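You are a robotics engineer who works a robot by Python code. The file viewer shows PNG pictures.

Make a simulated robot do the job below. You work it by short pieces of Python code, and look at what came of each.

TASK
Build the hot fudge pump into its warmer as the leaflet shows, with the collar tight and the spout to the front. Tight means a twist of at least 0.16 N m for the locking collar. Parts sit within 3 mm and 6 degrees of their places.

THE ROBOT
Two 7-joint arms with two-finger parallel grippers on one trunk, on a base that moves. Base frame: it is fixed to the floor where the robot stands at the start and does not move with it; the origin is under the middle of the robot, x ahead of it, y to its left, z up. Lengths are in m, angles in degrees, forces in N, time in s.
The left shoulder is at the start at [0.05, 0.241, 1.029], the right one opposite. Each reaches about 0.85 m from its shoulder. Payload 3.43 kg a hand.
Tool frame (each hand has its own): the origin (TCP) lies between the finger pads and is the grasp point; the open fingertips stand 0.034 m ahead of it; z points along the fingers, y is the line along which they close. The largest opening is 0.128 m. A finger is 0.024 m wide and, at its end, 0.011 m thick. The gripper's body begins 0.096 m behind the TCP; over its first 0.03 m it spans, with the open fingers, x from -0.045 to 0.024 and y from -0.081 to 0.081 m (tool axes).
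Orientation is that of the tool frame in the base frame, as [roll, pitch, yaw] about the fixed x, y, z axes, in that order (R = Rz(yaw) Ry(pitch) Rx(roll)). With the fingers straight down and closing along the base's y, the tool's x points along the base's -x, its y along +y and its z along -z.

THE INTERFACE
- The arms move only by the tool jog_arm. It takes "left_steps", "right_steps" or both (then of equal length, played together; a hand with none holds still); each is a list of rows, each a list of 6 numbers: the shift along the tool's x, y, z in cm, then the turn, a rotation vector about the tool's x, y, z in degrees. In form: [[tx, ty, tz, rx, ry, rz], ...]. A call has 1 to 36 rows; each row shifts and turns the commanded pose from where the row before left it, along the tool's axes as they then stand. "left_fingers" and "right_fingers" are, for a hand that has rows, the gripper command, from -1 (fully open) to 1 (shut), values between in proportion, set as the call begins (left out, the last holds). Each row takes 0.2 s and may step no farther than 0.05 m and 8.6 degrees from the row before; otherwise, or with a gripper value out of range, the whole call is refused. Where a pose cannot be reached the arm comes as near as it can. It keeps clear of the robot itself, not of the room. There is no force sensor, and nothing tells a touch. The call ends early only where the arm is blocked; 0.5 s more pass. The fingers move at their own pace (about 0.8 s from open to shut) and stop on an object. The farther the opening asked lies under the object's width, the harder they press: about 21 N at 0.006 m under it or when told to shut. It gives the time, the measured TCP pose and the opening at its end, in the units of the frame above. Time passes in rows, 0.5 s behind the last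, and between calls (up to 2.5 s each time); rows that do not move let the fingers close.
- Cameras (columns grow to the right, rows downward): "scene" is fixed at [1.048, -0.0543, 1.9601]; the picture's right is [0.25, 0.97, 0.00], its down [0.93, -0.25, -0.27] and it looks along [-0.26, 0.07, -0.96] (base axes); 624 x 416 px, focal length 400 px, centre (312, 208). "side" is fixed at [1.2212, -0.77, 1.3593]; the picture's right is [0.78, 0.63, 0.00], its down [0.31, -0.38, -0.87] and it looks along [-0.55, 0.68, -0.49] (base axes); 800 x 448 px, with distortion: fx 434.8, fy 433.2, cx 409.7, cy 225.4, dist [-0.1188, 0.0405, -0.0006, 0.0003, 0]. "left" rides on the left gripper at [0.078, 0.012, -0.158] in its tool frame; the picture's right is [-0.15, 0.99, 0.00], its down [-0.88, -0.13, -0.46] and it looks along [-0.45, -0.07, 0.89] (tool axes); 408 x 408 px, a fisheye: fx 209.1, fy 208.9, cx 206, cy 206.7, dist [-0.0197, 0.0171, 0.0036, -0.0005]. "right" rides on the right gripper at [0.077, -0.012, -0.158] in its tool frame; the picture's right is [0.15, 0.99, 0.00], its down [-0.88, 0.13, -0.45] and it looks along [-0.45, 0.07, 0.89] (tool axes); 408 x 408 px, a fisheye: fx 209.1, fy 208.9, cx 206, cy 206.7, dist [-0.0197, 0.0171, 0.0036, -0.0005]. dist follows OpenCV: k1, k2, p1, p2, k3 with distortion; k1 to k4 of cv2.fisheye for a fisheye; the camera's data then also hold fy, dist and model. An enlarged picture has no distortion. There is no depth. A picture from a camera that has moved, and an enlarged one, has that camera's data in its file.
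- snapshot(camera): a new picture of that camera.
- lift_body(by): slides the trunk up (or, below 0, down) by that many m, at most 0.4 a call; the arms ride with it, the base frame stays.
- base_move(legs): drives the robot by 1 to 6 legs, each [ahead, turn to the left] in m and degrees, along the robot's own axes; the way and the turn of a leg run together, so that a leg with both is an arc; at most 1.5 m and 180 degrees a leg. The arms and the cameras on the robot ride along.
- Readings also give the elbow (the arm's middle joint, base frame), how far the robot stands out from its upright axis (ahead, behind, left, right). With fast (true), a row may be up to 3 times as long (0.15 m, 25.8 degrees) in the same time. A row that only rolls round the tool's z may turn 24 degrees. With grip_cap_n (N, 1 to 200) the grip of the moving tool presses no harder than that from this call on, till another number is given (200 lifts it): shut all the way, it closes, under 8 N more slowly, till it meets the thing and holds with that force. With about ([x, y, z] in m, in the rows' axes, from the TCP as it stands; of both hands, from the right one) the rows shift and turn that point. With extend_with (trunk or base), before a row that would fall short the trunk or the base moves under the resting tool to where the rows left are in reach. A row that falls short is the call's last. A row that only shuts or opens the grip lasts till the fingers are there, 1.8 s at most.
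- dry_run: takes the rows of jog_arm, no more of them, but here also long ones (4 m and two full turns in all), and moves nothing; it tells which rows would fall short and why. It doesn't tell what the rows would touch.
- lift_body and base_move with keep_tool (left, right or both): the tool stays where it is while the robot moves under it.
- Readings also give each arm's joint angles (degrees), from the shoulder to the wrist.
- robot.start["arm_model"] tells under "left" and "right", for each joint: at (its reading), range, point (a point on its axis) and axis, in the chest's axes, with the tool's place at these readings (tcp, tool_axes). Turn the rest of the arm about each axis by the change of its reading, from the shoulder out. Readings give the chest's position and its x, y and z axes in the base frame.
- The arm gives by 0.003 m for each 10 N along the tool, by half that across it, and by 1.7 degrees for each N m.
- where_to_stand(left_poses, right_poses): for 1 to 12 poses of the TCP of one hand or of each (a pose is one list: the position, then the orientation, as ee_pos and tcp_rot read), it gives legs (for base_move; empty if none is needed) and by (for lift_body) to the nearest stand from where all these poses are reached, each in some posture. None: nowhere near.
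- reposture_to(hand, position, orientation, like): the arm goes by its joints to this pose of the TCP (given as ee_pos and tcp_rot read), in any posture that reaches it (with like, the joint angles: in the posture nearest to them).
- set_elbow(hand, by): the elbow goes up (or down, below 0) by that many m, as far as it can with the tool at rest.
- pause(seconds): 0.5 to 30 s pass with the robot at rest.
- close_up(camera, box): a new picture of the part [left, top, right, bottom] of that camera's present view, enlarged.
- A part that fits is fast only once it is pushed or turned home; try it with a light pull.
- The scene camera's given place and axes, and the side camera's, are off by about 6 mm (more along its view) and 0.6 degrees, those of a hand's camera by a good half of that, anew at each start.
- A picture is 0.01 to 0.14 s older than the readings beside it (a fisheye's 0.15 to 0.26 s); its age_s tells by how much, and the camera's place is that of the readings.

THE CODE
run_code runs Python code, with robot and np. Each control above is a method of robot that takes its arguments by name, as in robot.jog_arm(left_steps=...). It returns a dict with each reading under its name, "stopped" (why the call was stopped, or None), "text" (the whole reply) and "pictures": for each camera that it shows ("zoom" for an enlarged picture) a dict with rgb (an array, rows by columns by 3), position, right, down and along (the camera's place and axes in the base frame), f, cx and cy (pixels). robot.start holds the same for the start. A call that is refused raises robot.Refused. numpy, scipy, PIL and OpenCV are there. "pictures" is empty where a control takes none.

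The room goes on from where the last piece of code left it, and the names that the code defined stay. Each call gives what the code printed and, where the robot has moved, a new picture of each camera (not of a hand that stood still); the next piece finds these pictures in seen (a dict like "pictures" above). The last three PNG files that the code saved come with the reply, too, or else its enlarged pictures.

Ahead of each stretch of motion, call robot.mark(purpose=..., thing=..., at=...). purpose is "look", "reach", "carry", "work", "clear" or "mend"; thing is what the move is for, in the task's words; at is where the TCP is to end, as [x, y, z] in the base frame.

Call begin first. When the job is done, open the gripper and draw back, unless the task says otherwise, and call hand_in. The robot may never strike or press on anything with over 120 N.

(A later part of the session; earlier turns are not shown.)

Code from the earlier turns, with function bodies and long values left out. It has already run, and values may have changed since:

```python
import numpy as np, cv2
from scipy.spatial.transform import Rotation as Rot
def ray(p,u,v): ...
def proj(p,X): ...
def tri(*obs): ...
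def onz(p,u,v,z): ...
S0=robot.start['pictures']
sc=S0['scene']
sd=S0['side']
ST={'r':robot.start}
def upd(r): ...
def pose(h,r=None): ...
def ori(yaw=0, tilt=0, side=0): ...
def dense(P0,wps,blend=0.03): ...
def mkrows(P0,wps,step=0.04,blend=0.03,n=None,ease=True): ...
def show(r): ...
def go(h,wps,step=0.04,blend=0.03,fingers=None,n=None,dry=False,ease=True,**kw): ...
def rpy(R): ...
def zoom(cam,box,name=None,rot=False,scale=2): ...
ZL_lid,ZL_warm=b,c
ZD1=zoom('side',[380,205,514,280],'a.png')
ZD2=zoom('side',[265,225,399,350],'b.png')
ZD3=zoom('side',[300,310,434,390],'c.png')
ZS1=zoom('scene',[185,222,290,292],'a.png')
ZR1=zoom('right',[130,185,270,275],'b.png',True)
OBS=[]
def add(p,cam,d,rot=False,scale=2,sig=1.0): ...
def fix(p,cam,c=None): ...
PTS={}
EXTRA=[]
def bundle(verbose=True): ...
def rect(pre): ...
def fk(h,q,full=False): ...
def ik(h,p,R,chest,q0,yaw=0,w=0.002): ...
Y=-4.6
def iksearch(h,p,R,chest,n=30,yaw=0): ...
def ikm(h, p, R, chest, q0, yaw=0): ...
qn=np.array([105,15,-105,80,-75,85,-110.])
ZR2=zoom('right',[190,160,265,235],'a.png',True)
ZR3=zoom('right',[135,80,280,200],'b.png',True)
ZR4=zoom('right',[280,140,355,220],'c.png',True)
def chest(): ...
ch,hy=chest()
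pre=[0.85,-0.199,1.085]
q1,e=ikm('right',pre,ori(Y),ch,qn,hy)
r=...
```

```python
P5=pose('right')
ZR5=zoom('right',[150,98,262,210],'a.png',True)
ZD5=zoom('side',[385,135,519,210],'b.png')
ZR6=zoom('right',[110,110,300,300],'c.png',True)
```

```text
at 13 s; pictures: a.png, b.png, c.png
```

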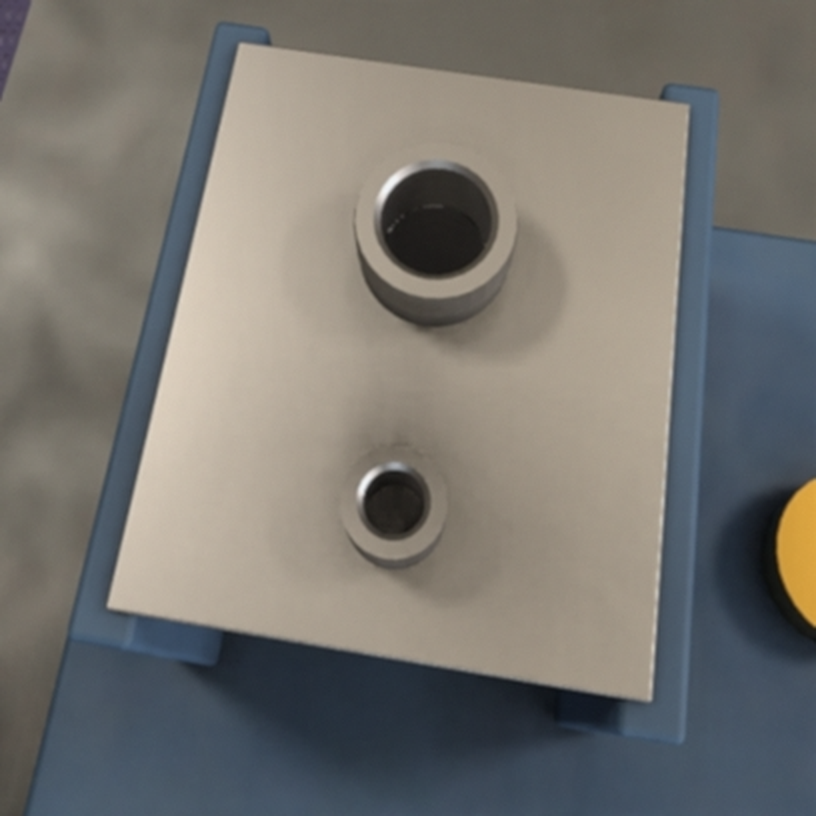

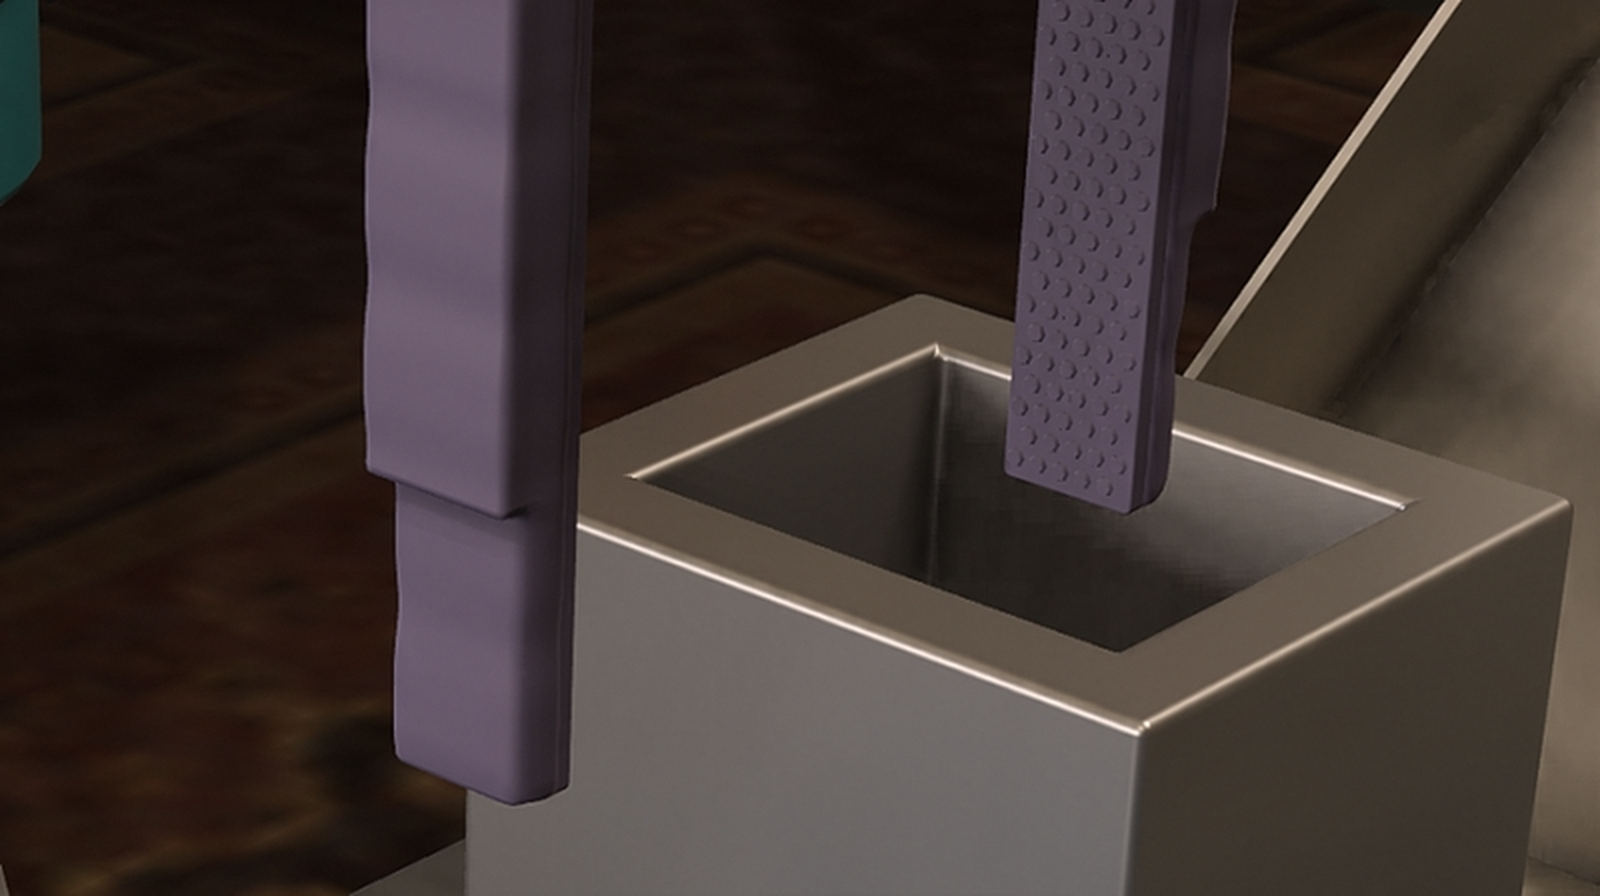

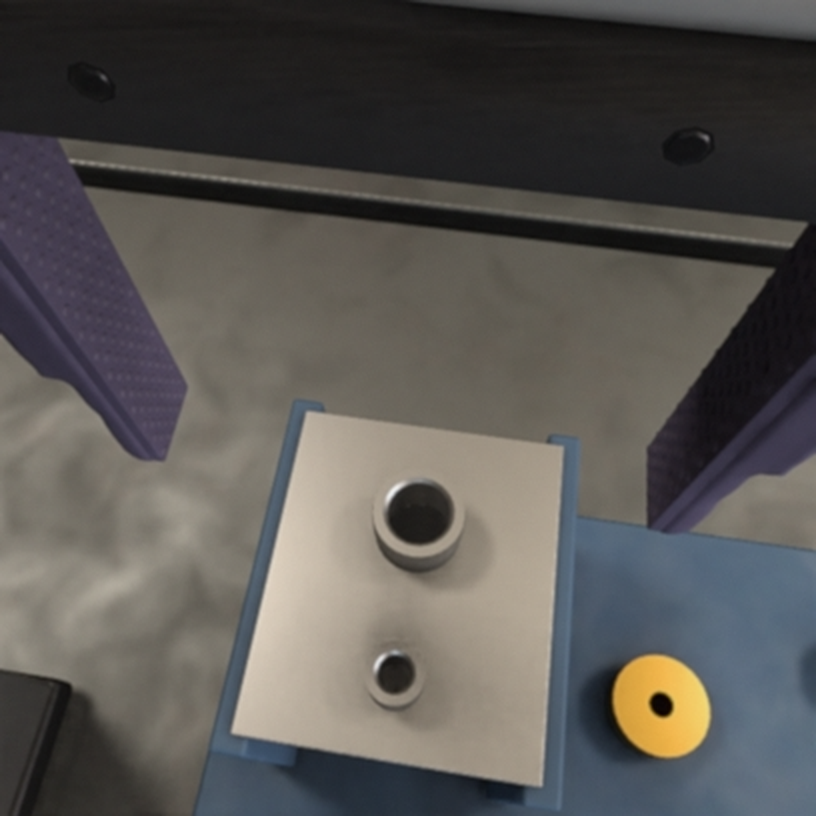

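```python
add(ZR5,'right',{'l_bl':(238,42),'l_br':(690,104),'l_fr':(652,702),'l_fl':(107,608),'neck0':(436,218),'sock0':(394,501)},rot=True)
add(ZR6,'right',{'t5_Lf':(187,387),'t5_Ln':(164,461),'t5_Rf':(647,449),'t5_Rn':(648,527),'collar':(661,705)},rot=True)
add(ZD5,'side',{'t5_Ln':(1004,473),'t5_Lf':(1131,514),'t5_Rf':(568,787)},sig=1.5)
def tips(tag,P,op,sig=0.0005):
    for k,(x,y) in {'Lf':(-1,1),'Ln':(1,1),'Rf':(-1,-1),'Rn':(1,-1)}.items():
        X=P[0]+P[1].apply([0.012*x,op/2*y,0.034]);n=tag+'_'+k
        if any(o[2]==n for o in OBS):
            PTS[n]=X.copy();EXTRA.append(lambda Q,n=n,X=X:(Q[n]-X)/sig)
tips('t5',P5,0.128)
bundle()
for k in 'lwi':rect(k)
for k in['Lf','Ln','Rf','Rn']:print(k,P5[1].inv().apply(PTS['t5_'+k]-P5[0]))
# sizes
def dia(p,cam,a,b,z,rot=False):
    H,W=p['rgb'].shape[:2];q=fix(p,cam)
    f=lambda U:(W-U[0]/2,H-U[1]/2) if rot else (U[0]/2,U[1]/2)
    return np.linalg.norm(onz(q,*f(a),z)-onz(q,*f(b),z))
zn=PTS['neck0'][2]
print('neck OD',dia(ZS1,'scene',(464,509),(637,509),zn),'chamfer',dia(ZS1,'scene',(484,509),(617,509),zn),'bore',dia(ZD1,'side',(819,369),(983,369),zn-.002),dia(ZD1,'side',(809,363),(993,363),zn),dia(ZD1,'side',(781,363),(1022,363),zn))
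print('sock OD',dia(ZD1,'side',(535,237),(673,237),zn-.002),dia(ZD1,'side',(557,237),(652,237),zn-.002),dia(ZD1,'side',(564,242),(645,242),zn-.003))
print('ball',dia(ZD2,'side',(1085,80),(1136,80),0.82),'spring',dia(ZD2,'side',(1067,124),(1146,124),0.877),'rod',dia(ZD2,'side',(835,212),(879,212),0.896),'pist',dia(ZD2,'side',(837,456),(924,456),0.812))
print('collar',dia(ZD3,'side',(893,160),(1187,160),0.814),dia(ZD3,'side',(1001,159),(1078,159),0.814),'knob',dia(ZD3,'side',(474,660),(771,660),0.818))
```

```text
rms 0.43263279832402496
  big side i_bl [ 1.8011 -0.5557]
scene [ 1.0358  2.0056 11.8473] [0.373  0.5584 0.8613]
side [-1.4959  0.8739 -1.9404] [-0.0666 -0.0333 -0.3379]
left [-8.8091 -1.4161  3.8418] [ 0.0592 -0.3515 -0.138 ]
right [ 0.4101 -2.2229  0.1044] [ 0.0387 -0.0877  0.006 ]
ball [ 0.5929 -0.1307  0.818 ] [0.9 1.  1.2]
collar [ 0.8196 -0.3361  0.8132] [0.7 0.7 1. ]
i_bl [0.7951 0.1135 0.9488] [0.9 1.1 0.8]
i_br [0.7871 0.0114 0.949 ] [0.7 0.9 0.7]
i_fl [0.6729 0.1245 0.9488] [0.9 1.1 0.8]
i_fr [0.6645 0.0214 0.9489] [0.8 1.  0.8]
l_bl [ 0.9192 -0.1502  0.9342] [0.5 0.6 0.6]
l_br [ 0.9094 -0.2652  0.9343] [0.5 0.5 0.6]
l_fl [ 0.7848 -0.1393  0.9342] [0.5 0.6 0.6]
l_fr [ 0.775  -0.2539  0.9341] [0.6 0.5 0.6]
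m_bl [ 0.944  -0.1113  0.7876] [1.2 1.2 1.4]
m_fl [ 0.5487 -0.0779  0.7876] [1.1 1.2 1.3]
m_fr [ 0.5144 -0.4931  0.7876] [1.4 1.2 1.3]
neck0 [ 0.8669 -0.2037  0.9594] [0.5 0.5 0.6]
pist [ 0.6777 -0.3179  0.8108] [1.  0.9 1.2]
rod [ 0.6773 -0.3179  0.8962] [0.9 0.8 0.9]
sock0 [ 0.8072 -0.1987  0.9574] [0.5 0.5 0.6]
spring [ 0.6766 -0.2177  0.8755] [0.8 0.8 1. ]
t5_Lf [ 0.8684 -0.1362  1.0499] [0.4 0.5 0.4]
t5_Ln [ 0.8448 -0.1345  1.0499] [0.4 0.5 0.4]
t5_Rf [ 0.8579 -0.2649  1.0497] [0.4 0.4 0.4]
t5_Rn [ 0.8348 -0.2629  1.05  ] [0.4 0.5 0.5]
w_bl [0.819  0.1343 0.9488] [0.9 1.1 0.8]
w_br [ 0.8065 -0.013   0.9487] [0.7 0.8 0.7]
w_fl [0.6532 0.1479 0.9487] [1.  1.2 0.8]
w_fr [0.6409 0.0009 0.9487] [0.8 1.  0.8]
l centre [ 0.8471 -0.2021  0.9342] len 0.13485287979539534 0.11518026405846096 yaw -4.711704437885922 -4.879465078661124
w centre [0.7299 0.0675 0.9488] len 0.16629770276427866 0.14764800342764814 yaw -4.747533561472006 -4.803747323165493
i centre [0.7299 0.0677 0.9489] len 0.12283969123095548 0.1029050716871155 yaw -4.899591667508553 -4.538027235740258
Lf [-0.0119  0.0646  0.0339]
Ln [0.0118 0.0645 0.0339]
Rf [-0.0115 -0.0645  0.0342]
Rn [ 0.0117 -0.0643  0.0338]
neck OD 0.03590713161877938 chamfer 0.027604904546854582 bore 0.024910715290547114 0.027864448319190827 0.036496437214726625
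sock OD 0.02188561038810348 0.015066209620439294 0.012855853030382058
ball 0.017485130130582904 spring 0.02364829978220089 rod 0.012062489507237636 pist 0.02503817996498052
collar 0.0497333387815523 0.013028887294155609 knob 0.043904891282951705
at 13 s; pictures: none, as the robot has not moved
```

```python
Y=-4.75
def cmd(op): return float(1-2*op/0.128)
def both(lw,rw,n,lf=None,rf=None,dry=False,blend=0.03,**kw):
    a=dict(left_steps=mkrows(pose('left'),lw,n=n,blend=blend),right_steps=mkrows(pose('right'),rw,n=n,blend=blend))
    if dry: r=robot.dry_run(**a);print(r['text']);return r
    if lf is not None:a['left_fingers']=lf
    if rf is not None:a['right_fingers']=rf
    r=upd(robot.jog_arm(**a,**kw));show(r);return r
print('leaflet top',tri((fix(sc,'scene'),380,169),(fix(sd,'side'),513,126))[0],tri((fix(sc,'scene'),548,152),(fix(sd,'side'),591,103))[0])
N0=PTS['neck0']
lw=[([0.62,0.31,1.16],ori(-55,50))]
rw=[([N0[0],N0[1],1.035],ori(Y)),([N0[0],N0[1],0.9715],ori(Y))]
r=both(lw,rw,10,dry=True)
if 'every row' in r['text']:
    robot.mark(purpose='reach',thing='pump body with lid',at=[float(N0[0]),float(N0[1]),0.9715])
    both(lw,rw,10,rf=cmd(0.06))
```

```text
leaflet top [0.756  0.2057 1.0468] [0.8201 0.6189 1.042 ]
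left hand would fall short: row 8, 9, 10 (row 8: joint 1, 7 at its end (1 is at the shoulder); short by 0.019 m and 7.0 degrees; another posture of the arm reaches the last pose; with extend_with the robot looks for a place from which the rows are in reach)
at 13 s; pictures: scene, side
```

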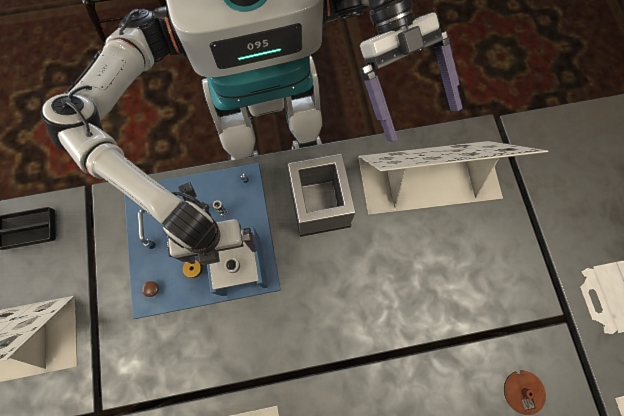

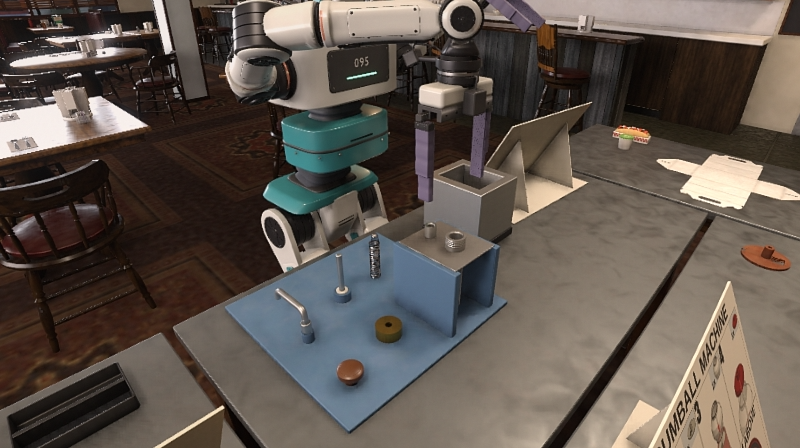

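```python
L0=S0['left'];PL0=pose('left',robot.start)
def campic(P,base=L0,Pb=PL0):
    D=P[1]*Pb[1].inv();q=dict(base)
    q['position']=P[0]+D.apply(base['position']-Pb[0])
    for k in('right','down','along'):q[k]=D.apply(base[k])
    return q
ch,hy=chest()
for p,yw,tl in[([0.64,0.32,1.15],-25,45),([0.66,0.32,1.16],-30,45),([0.65,0.32,1.14],-20,50),([0.66,0.33,1.15],-35,50)]:
    P=(np.array(p),ori(yw,tl));q,e=ikm('left',p,P[1],ch,np.array(ST['r']['left_joint angles']),hy)
    print(p,yw,tl,np.round(q),round(e,2),proj(campic(P),[[.75,.066,.975],[.75,.066,1.06]]).round().tolist(),P[0]+P[1].apply([[0,.075,.034],[0,-.075,.034]]))
```

```text
[0.64, 0.32, 1.15] -25 45 [ 146.  106.  -99.  140.  -75.   86. -163.] 0.0 [[126.0, 170.0], [124.0, 206.0]] [[0.6935 0.3778 1.126 ]
 [0.6301 0.2419 1.126 ]]
[0.66, 0.32, 1.16] -30 45 [ 146.  102. -103.  134.  -73.   83. -170.] 0.0 [[129.0, 165.0], [127.0, 200.0]] [[0.7183 0.3729 1.136 ]
 [0.6433 0.243  1.136 ]]
[0.65, 0.32, 1.14] -20 50 [ 146.  110. -102.  144.  -83.   81. -160.] 1.86 [[109.0, 161.0], [108.0, 199.0]] [[0.7001 0.3816 1.1181]
 [0.6488 0.2406 1.1181]]
[0.66, 0.33, 1.15] -35 50 [ 170.  111. -122.  135.  -77.   89. -172.] 14.76 [[134.0, 162.0], [134.0, 197.0]] [[0.7244 0.3765 1.1281]
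 [0.6383 0.2536 1.1281]]
at 13 s; pictures: none, as the robot has not moved
```

```python
p=[0.69,0.35,1.19];P=(np.array(p),ori(-12,52))
print(proj(campic(P),[[.75,.066,.975],[.75,.066,1.06]]).round().tolist(),P[0]+P[1].apply([[0,.075,.034],[0,-.075,.034]]))
lw=[P]
r=both(lw,rw,8,dry=True)
if 'every row' in r['text']:
    robot.mark(purpose='reach',thing='pump body with lid',at=[float(N0[0]),float(N0[1]),0.9715])
    both(lw,rw,8,rf=cmd(0.06))
    ZR7=zoom('right',[135,120,275,260],'a.png',True)
    ZD7=zoom('side',[385,195,519,270],'b.png')
```

```text
[[72.0, 132.0], [67.0, 169.0]] [[0.7318 0.4178 1.1691]
 [0.7006 0.2711 1.1691]]
every row is in reach
stopped None t 15.0
left [0.6881, 0.3506, 1.1894] [-179.8, 52.5, 167.9] open 0.1281 q [140.4, 100.7, -94.4, 135.7, -86.4, 80.5, -152.8] elb [0.3322, 0.5493, 1.1485]
right [0.8654, -0.2022, 0.9721] [179.9, -0.2, 175.5] open 0.0604 q [106.2, 26.6, -113.2, 69.3, -70.5, 81.0, -137.9] elb [0.617, -0.3669, 1.2485]
base [0.2954, -0.0028, -0.7] chest [0.296, -0.0022, 1.177] out [0.62, 0.28, 0.612, 0.436]
at 15 s; pictures: scene, right, left, side, a.png, b.png
```

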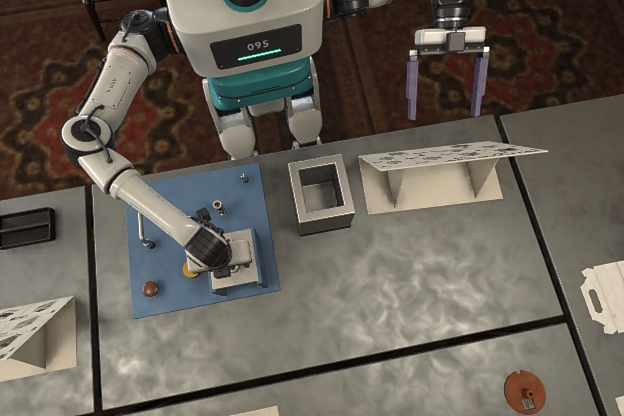

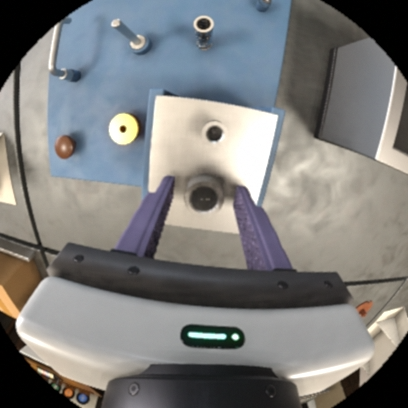

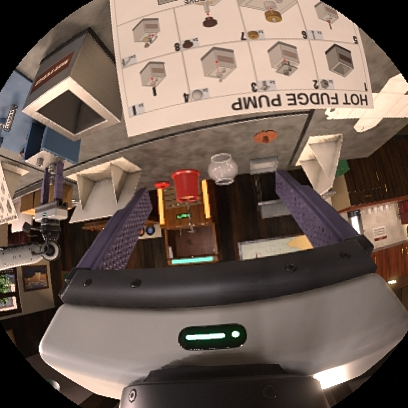

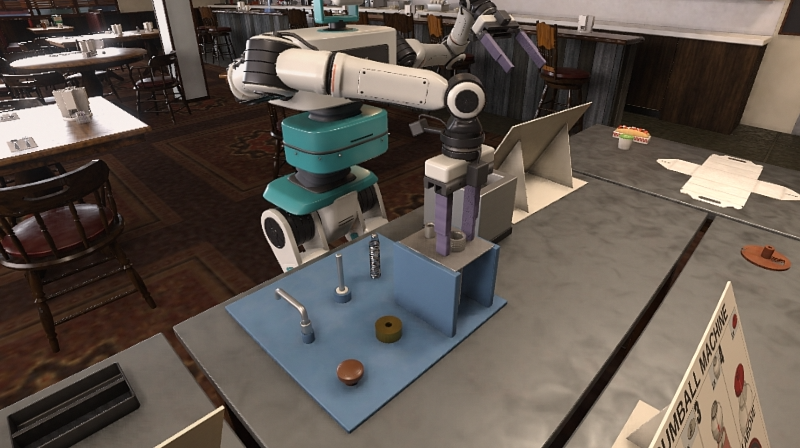

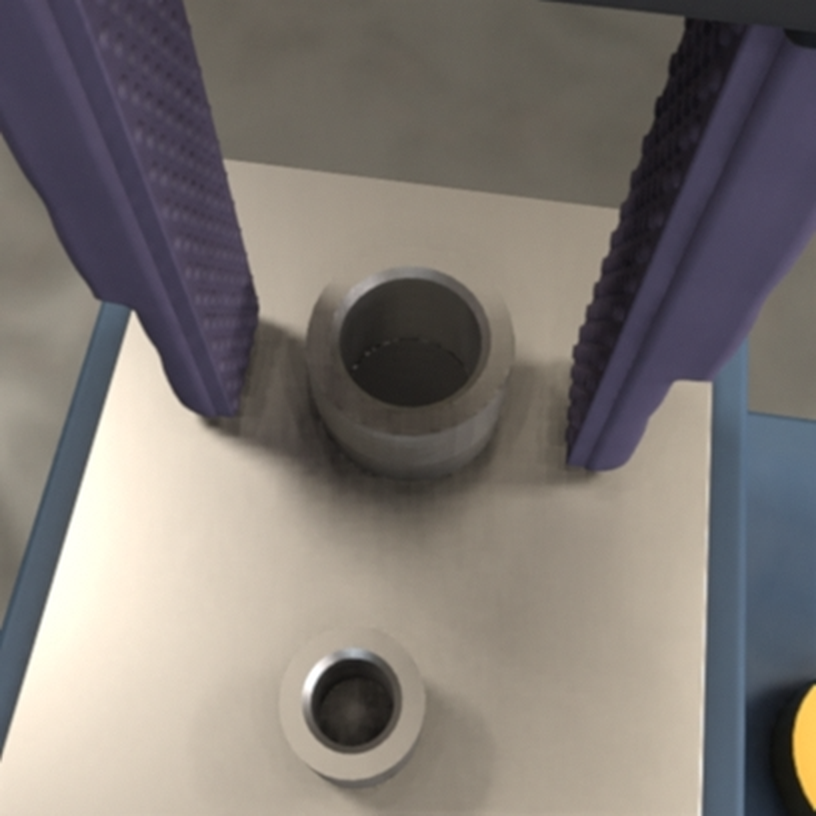

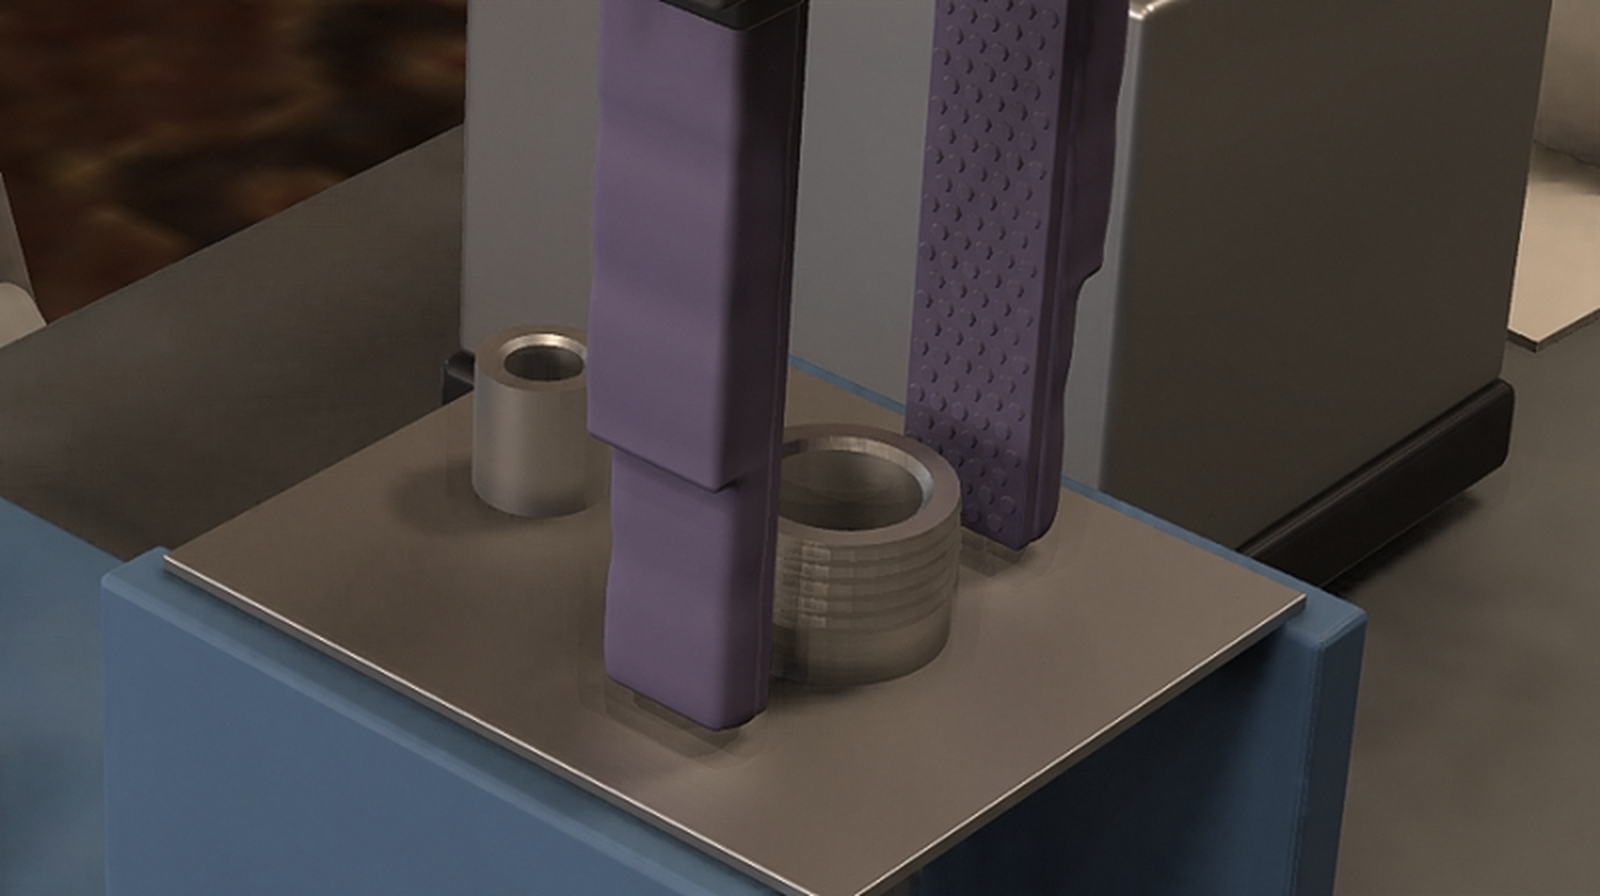

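```python
P7=pose('right')
for P,z in[(pose('right',robot.start),ZR1),(P5,ZR5),(P7,ZR7)]:
    print(P[1].inv().apply(z['position']-P[0]),P[1].inv().apply(z['along']),P[1].inv().apply(z['right']))
# commanded pose, replayed
def replay(P,rows):
    p,R=np.array(P[0],float),P[1]
    for r_ in rows:
        p=p+R.apply(np.array(r_[:3])/100);R=R*Rot.from_rotvec(np.radians(r_[3:]))
    return p,R
CMD={'right':replay((pre,ori(-4.6)),mkrows(P5,rw,n=8)),'left':pose('left')}
print('cmd',CMD['right'][0],rpy(CMD['right'][1]),'read',P7[0],rpy(P7[1]))
print(ST['r']['text'])
```

```text
[ 0.0776 -0.0124 -0.1586] [-0.4511  0.0666  0.89  ] [0.1463 0.9892 0.0001]
[ 0.0786 -0.0109 -0.1592] [-0.4518  0.0669  0.8896] [ 0.1458  0.9893 -0.0004]
[ 0.0767 -0.0103 -0.1581] [-0.4506  0.0669  0.8902] [ 0.1448  0.9894 -0.0011]
cmd [ 0.8651 -0.203   0.9726] [-179.9991273345987, -0.19999809613640507, 175.1499984769245] read [ 0.8654 -0.2022  0.9721] [179.9, -0.19999999999998755, 175.49999999999997]
clock: 15.0
left_ee_pos: [0.6881, 0.3506, 1.1894]
left_tcp_rot: [-179.8, 52.5, 167.9]
left_opening: 0.1281
left_joint angles: [140.4, 100.7, -94.4, 135.7, -86.4, 80.5, -152.8]
left_elbow: [0.3322, 0.5493, 1.1485]
right_ee_pos: [0.8654, -0.2022, 0.9721]
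right_tcp_rot: [179.9, -0.2, 175.5]
right_opening: 0.0604
right_joint angles: [106.2, 26.6, -113.2, 69.3, -70.5, 81.0, -137.9]
right_elbow: [0.617, -0.3669, 1.2485]
left joints allow a turn about the tool's z of: [20.0, -320.0]
right joints allow a turn about the tool's z of: [320.0, -30.0]
trunk travel left (down, up): [-0.348, 0.053]
robot x, y, heading: [0.2954, -0.0028, -0.7]
stands out: [0.62, 0.28, 0.612, 0.436]
chest position: [0.296, -0.0022, 1.177]
chest axes: [[0.9999, -0.0112, 0.0], [0.0112, 0.9999, -0.0001], [0.0, 0.0001, 1.0]]
at 15 s; pictures: none, as the robot has not moved
```

```python
R0=S0['right'];PR0=pose('right',robot.start)
def basis(p):
    M=np.stack([p['right'],p['down'],p['along']],1);U,_,Vt=np.linalg.svd(M);return Rot.from_matrix(U@Vt)
RTC=Rot.concatenate([P[1].inv()*basis(z) for P,z in[(PR0,R0),(P5,ZR5),(P7,ZR7)]]).mean()
TTC=np.array([0.077,-0.012,-0.158])
def campose(p):
    R=basis(p)*RTC.inv();return p['position']-R.apply(TTC),R
for nm,P,z in[('0',PR0,R0),('5',P5,ZR5),('7',P7,ZR7)]:
    C=campose(z);print(nm,'read',P[0],np.round(rpy(P[1]),2),'cam',C[0],np.round(rpy(C[1]),2))
q=fix(ZD7,'side')
for nm,P in[('read',P7),('cam',campose(ZR7)),('cmd',CMD['right'])]:
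    print(nm,proj(q,P[0]+P[1].apply([[-.012,.0302,.034],[-.012,-.0302,.034]]))*2,'seen (1020,549),(766,712)')
q=fix(ZD5,'side')
for nm,P in[('read',P5),('cam',campose(ZR5))]:
    print(nm,proj(q,P[0]+P[1].apply([[-.012,.064,.034],[-.012,-.064,.034]]))*2,'seen (1131,514),(568,787)')
q=fix(ZR7,'right')
print('neck',onz(q,408-414/2,408-338/2,PTS['neck0'][2]),'sock',onz(q,408-352/2,408-700/2,PTS['sock0'][2]))
for i in range(3):
    s=robot.snapshot(camera='right');print(s['pictures']['right']['position'],s.get('right_ee_pos'))
```

```text
0 read [ 0.3617 -0.2987  1.1937] [ 180.     0.1 -180. ] cam [ 0.3611 -0.299   1.1943] [-179.95    0.1  -179.96]
5 read [ 0.8514 -0.1997  1.0838] [-180.     0.2  175.5] cam [ 0.85   -0.1985  1.085 ] [179.99   0.24 175.5 ]
7 read [ 0.8654 -0.2022  0.9721] [179.9  -0.2 175.5] cam [ 0.8658 -0.2005  0.9721] [179.86  -0.24 175.45]
read [[1010.9154  549.1415]
 [ 765.6739  703.7955]] seen (1020,549),(766,712)
cam [[1018.8835  545.4213]
 [ 774.063   699.7978]] seen (1020,549),(766,712)
cmd [[1006.9914  548.5458]
 [ 759.4073  701.7716]] seen (1020,549),(766,712)
read [[1127.7935  516.1245]
 [ 575.5797  785.2173]] seen (1131,514),(568,787)
cam [[1124.5823  503.708 ]
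 [ 572.8347  771.2017]] seen (1131,514),(568,787)
neck [ 0.8663 -0.203   0.9594] sock [ 0.8073 -0.1974  0.9574]
[ 0.7887 -0.2068  1.1304] None
[ 0.7887 -0.2068  1.1304] None
[ 0.7887 -0.2068  1.1304] None
at 15 s; pictures: none, as the robot has not moved
```

```python
LOG=[]
def best(h='right',pic=None):
    P=pose(h)
    if h=='right':
        pic=pic or robot.snapshot(camera='right')['pictures']['right']
        C=campose(pic);return (P[0]+C[0])/2,Rot.concatenate([P[1],C[1]]).mean()
    return P
def jog(rows,h='right',fingers=None,**kw):
    a={h+'_steps':[[float(x) for x in r_] for r_ in rows]}
    if fingers is not None:a[h+'_fingers']=float(fingers)
    r=upd(robot.jog_arm(**a,**kw));CMD[h]=replay(CMD[h],rows)
    B=best(h,r['pictures'].get(h));LOG.append((CMD[h],B))
    print('stopped',r['stopped'],'t',r['clock'],'open',r[h+'_opening'],'q',r[h+'_joint angles'])
    print(' cmd',CMD[h][0],'best',B[0],'diff mm',np.round((B[0]-CMD[h][0])*1000,1),'rot diff',np.round(np.degrees((B[1]*CMD[h][1].inv()).as_rotvec()),2),'rpy',np.round(rpy(B[1]),2))
    return r
def mv(wps,h='right',step=0.04,blend=0.03,n=None,fingers=None,dry=False,ease=True,pad=0,**kw):
    rows=mkrows(CMD[h],wps,step,blend,n,ease)+[[0.]*6]*pad
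    if dry:
        r=robot.dry_run(**{h+'_steps':rows});print(len(rows),r['text']);return 'every row' in r['text']
    return jog(rows,h,fingers,**kw)
CMD['right']=(np.array([0.8655,-0.2016,0.9722]),Rot.concatenate([CMD['right'][1],P7[1]]).mean())
r=jog([[0,-0.22,0.05,0,0,0]])
r=jog([[0]*6],fingers=1)
ZR8=zoom('right',[135,85,285,245],'a.png',True)
```

```text
stopped None t 15.7 open 0.0604 q [106.2, 27.2, -113.2, 69.8, -70.7, 80.9, -138.0]
 cmd [ 0.8653 -0.2038  0.9717] best [ 0.8634 -0.2047  0.9713] diff mm [-1.9 -0.9 -0.4] rot diff [0.08 0.02 0.12] rpy [179.88  -0.22 175.44]
stopped None t 16.7 open 0.0358 q [106.2, 27.1, -113.2, 69.8, -70.6, 80.9, -137.7]
 cmd [ 0.8653 -0.2038  0.9717] best [ 0.8641 -0.204   0.9703] diff mm [-1.2 -0.2 -1.4] rot diff [ 0.07  0.08 -0.12] rpy [179.89  -0.28 175.2 ]
at 17 s; pictures: scene, right, side, a.png
```

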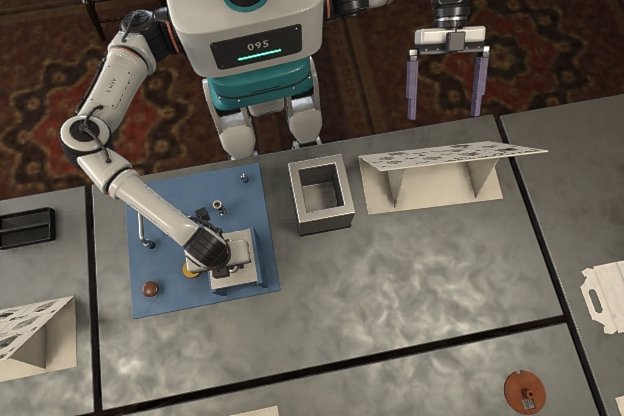

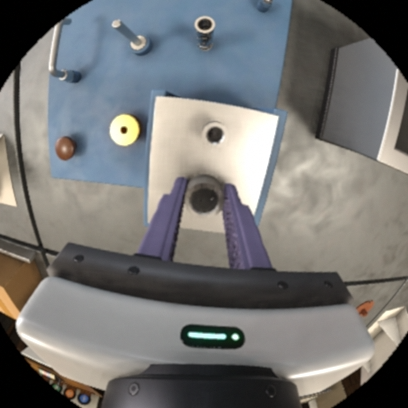

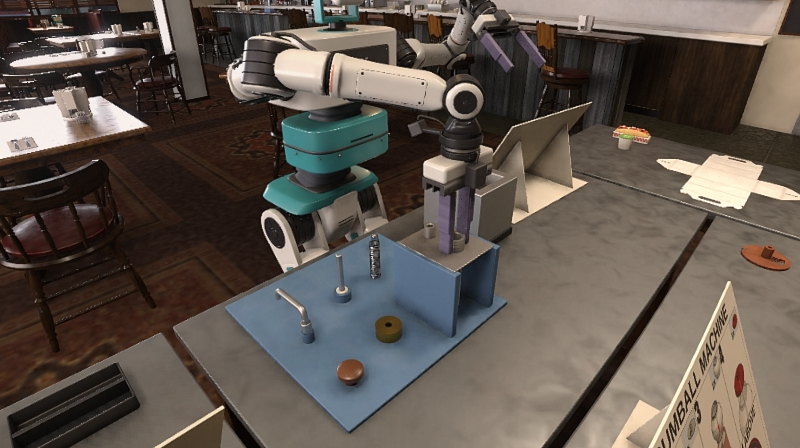

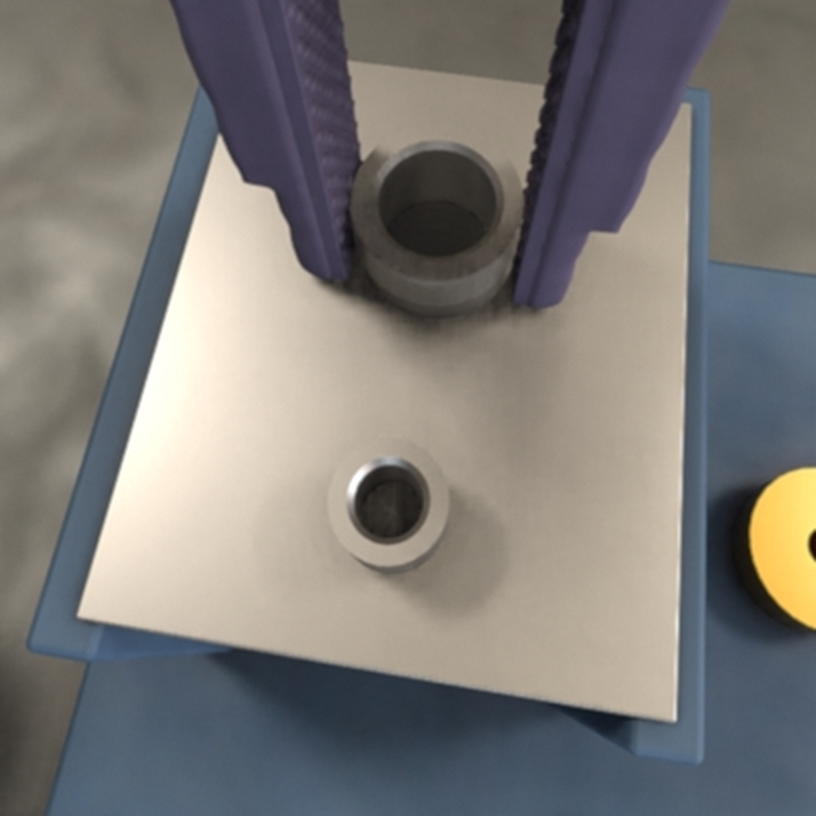

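```python
def zat(p,cam,U,V,xy,rot=False):
    H,W=p['rgb'].shape[:2];u,v=(W-U/2,H-V/2) if rot else (U/2,V/2)
    o,d=ray(fix(p,cam),u,v);t=np.dot(np.array(xy[:2])-o[:2],d[:2])/np.dot(d[:2],d[:2]);return o+t*d
print('riser bottom',zat(ZL_lid,'left',400,459,PTS['sock0'],True),zat(ZR2,'right',385,594,PTS['sock0'],True),'barrel',zat(ZL_lid,'left',335,436,PTS['neck0'],True))
p0,R_=CMD['right']
d=np.array([-0.1172,0.2698,0])
wp=[(p0+[0,0,0.168],R_),(p0+d+[0,0,0.168],R_)]
if mv(wp,step=0.03,blend=0.025,dry=True):
    robot.mark(purpose='carry',thing='pump body with lid',at=[float(x) for x in p0+d+[0,0,0.015]])
    r=mv([(p0+[0,0,0.05],R_)],step=0.02)
    ZR9=zoom('right',[135,85,285,245],'a.png',True)
    ZD9=zoom('side',[375,170,535,290],'b.png')
```

```text
riser bottom [ 0.8079 -0.1979  0.8135] [ 0.8063 -0.1969  0.8109] barrel [ 0.8626 -0.2095  0.7908]
17 every row is in reach
stopped None t 18.1 open 0.0358 q [110.8, 26.4, -112.4, 67.9, -68.1, 86.0, -138.9]
 cmd [ 0.8653 -0.2038  1.0217] best [ 0.8641 -0.206   1.0213] diff mm [-1.2 -2.2 -0.4] rot diff [-0.19  0.05 -0.07] rpy [-179.85   -0.24  175.25]
at 18 s; pictures: scene, right, side, a.png, b.png
```

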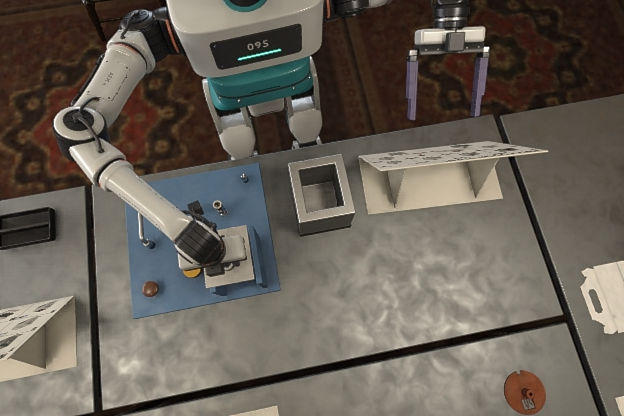

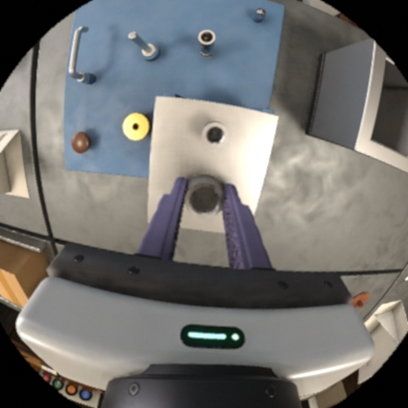

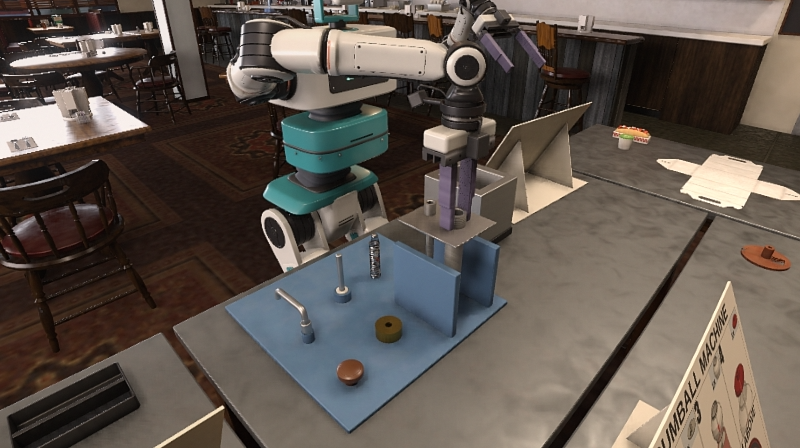

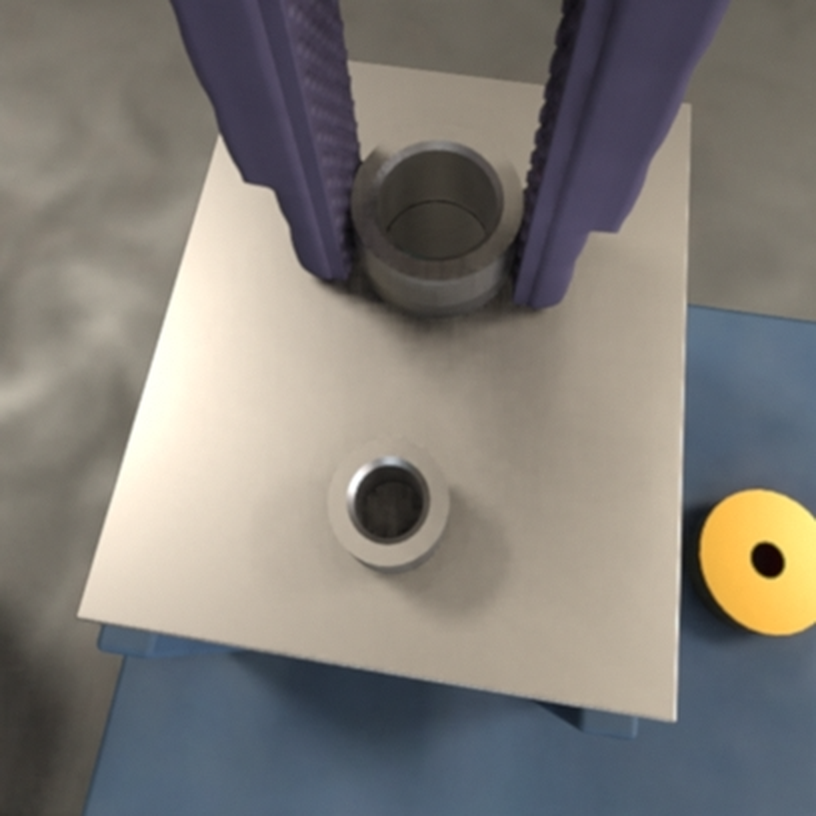

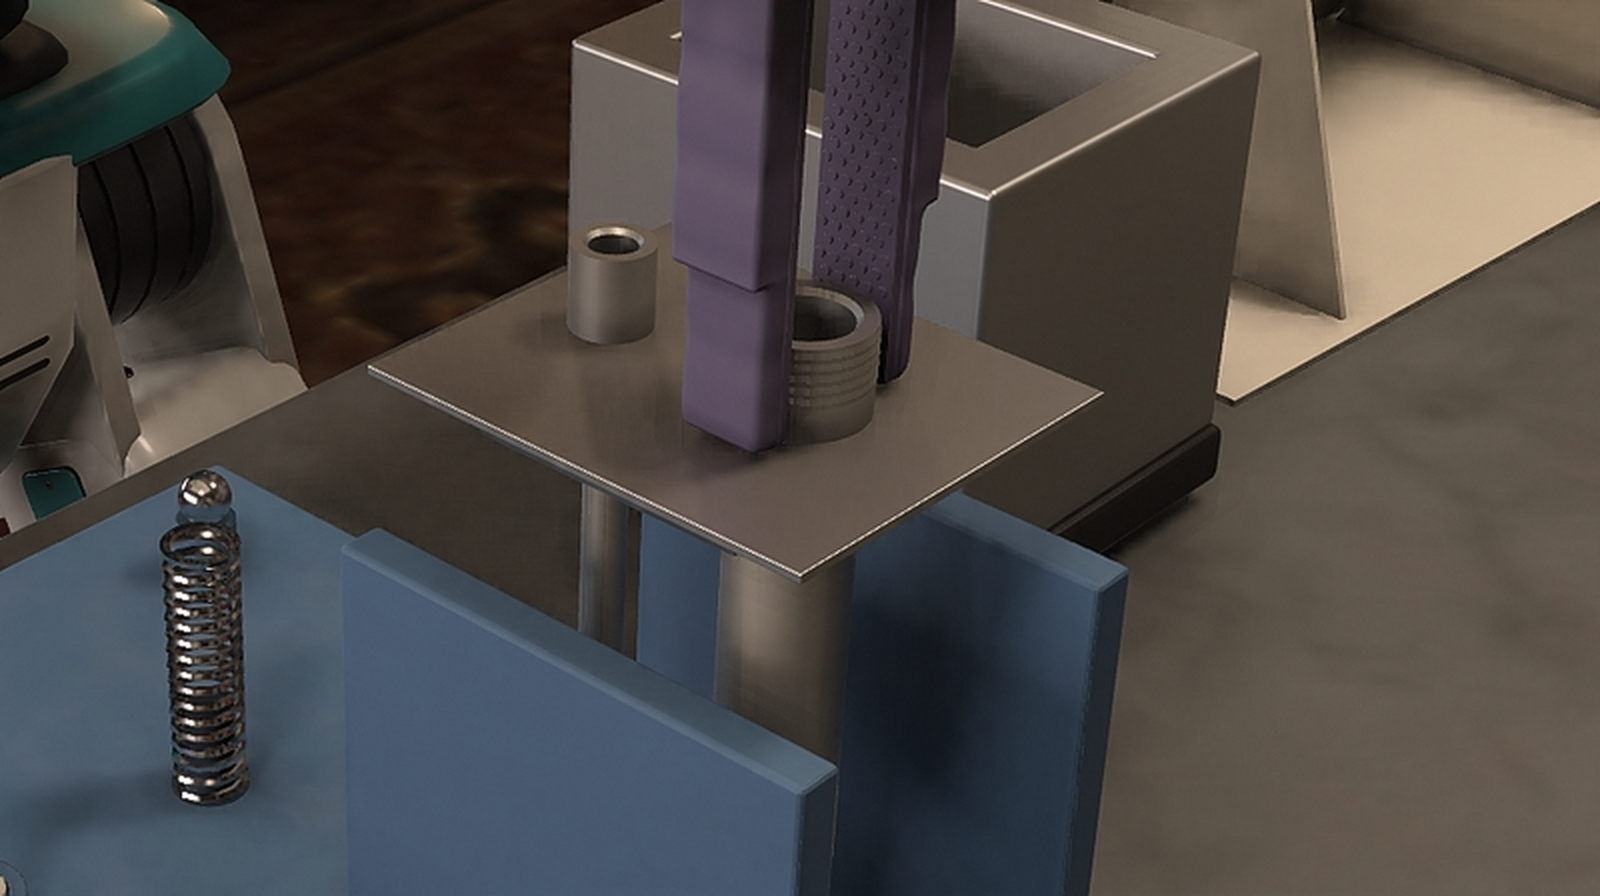

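```python
wp=[(p0+[0,0,0.182],R_),(p0+d+[0,0,0.182],R_),(p0+d+[0,0,0.0175+0.02],R_)]
if mv(wp,step=0.033,blend=0.025,dry=True):
    r=mv(wp,step=0.033,blend=0.025)
    P10=best()
    ZR10=zoom('right',[125,75,300,250],'a.png',True)
    ZD10=zoom('side',[405,135,539,210],'b.png')
    ZL10=zoom('left',[15,70,125,160],'c.png',True)
```

```text
19 every row is in reach
stopped None t 23.1 open 0.0358 q [113.3, -4.1, -109.0, 72.8, -61.1, 79.0, -105.8]
 cmd [0.7481 0.066  1.0092] best [0.7493 0.0654 1.0082] diff mm [ 1.2 -0.6 -1. ] rot diff [-0.28  0.01 -0.13] rpy [-179.77   -0.19  175.19]
at 23 s; pictures: scene, right, side, a.png, b.png, c.png
```

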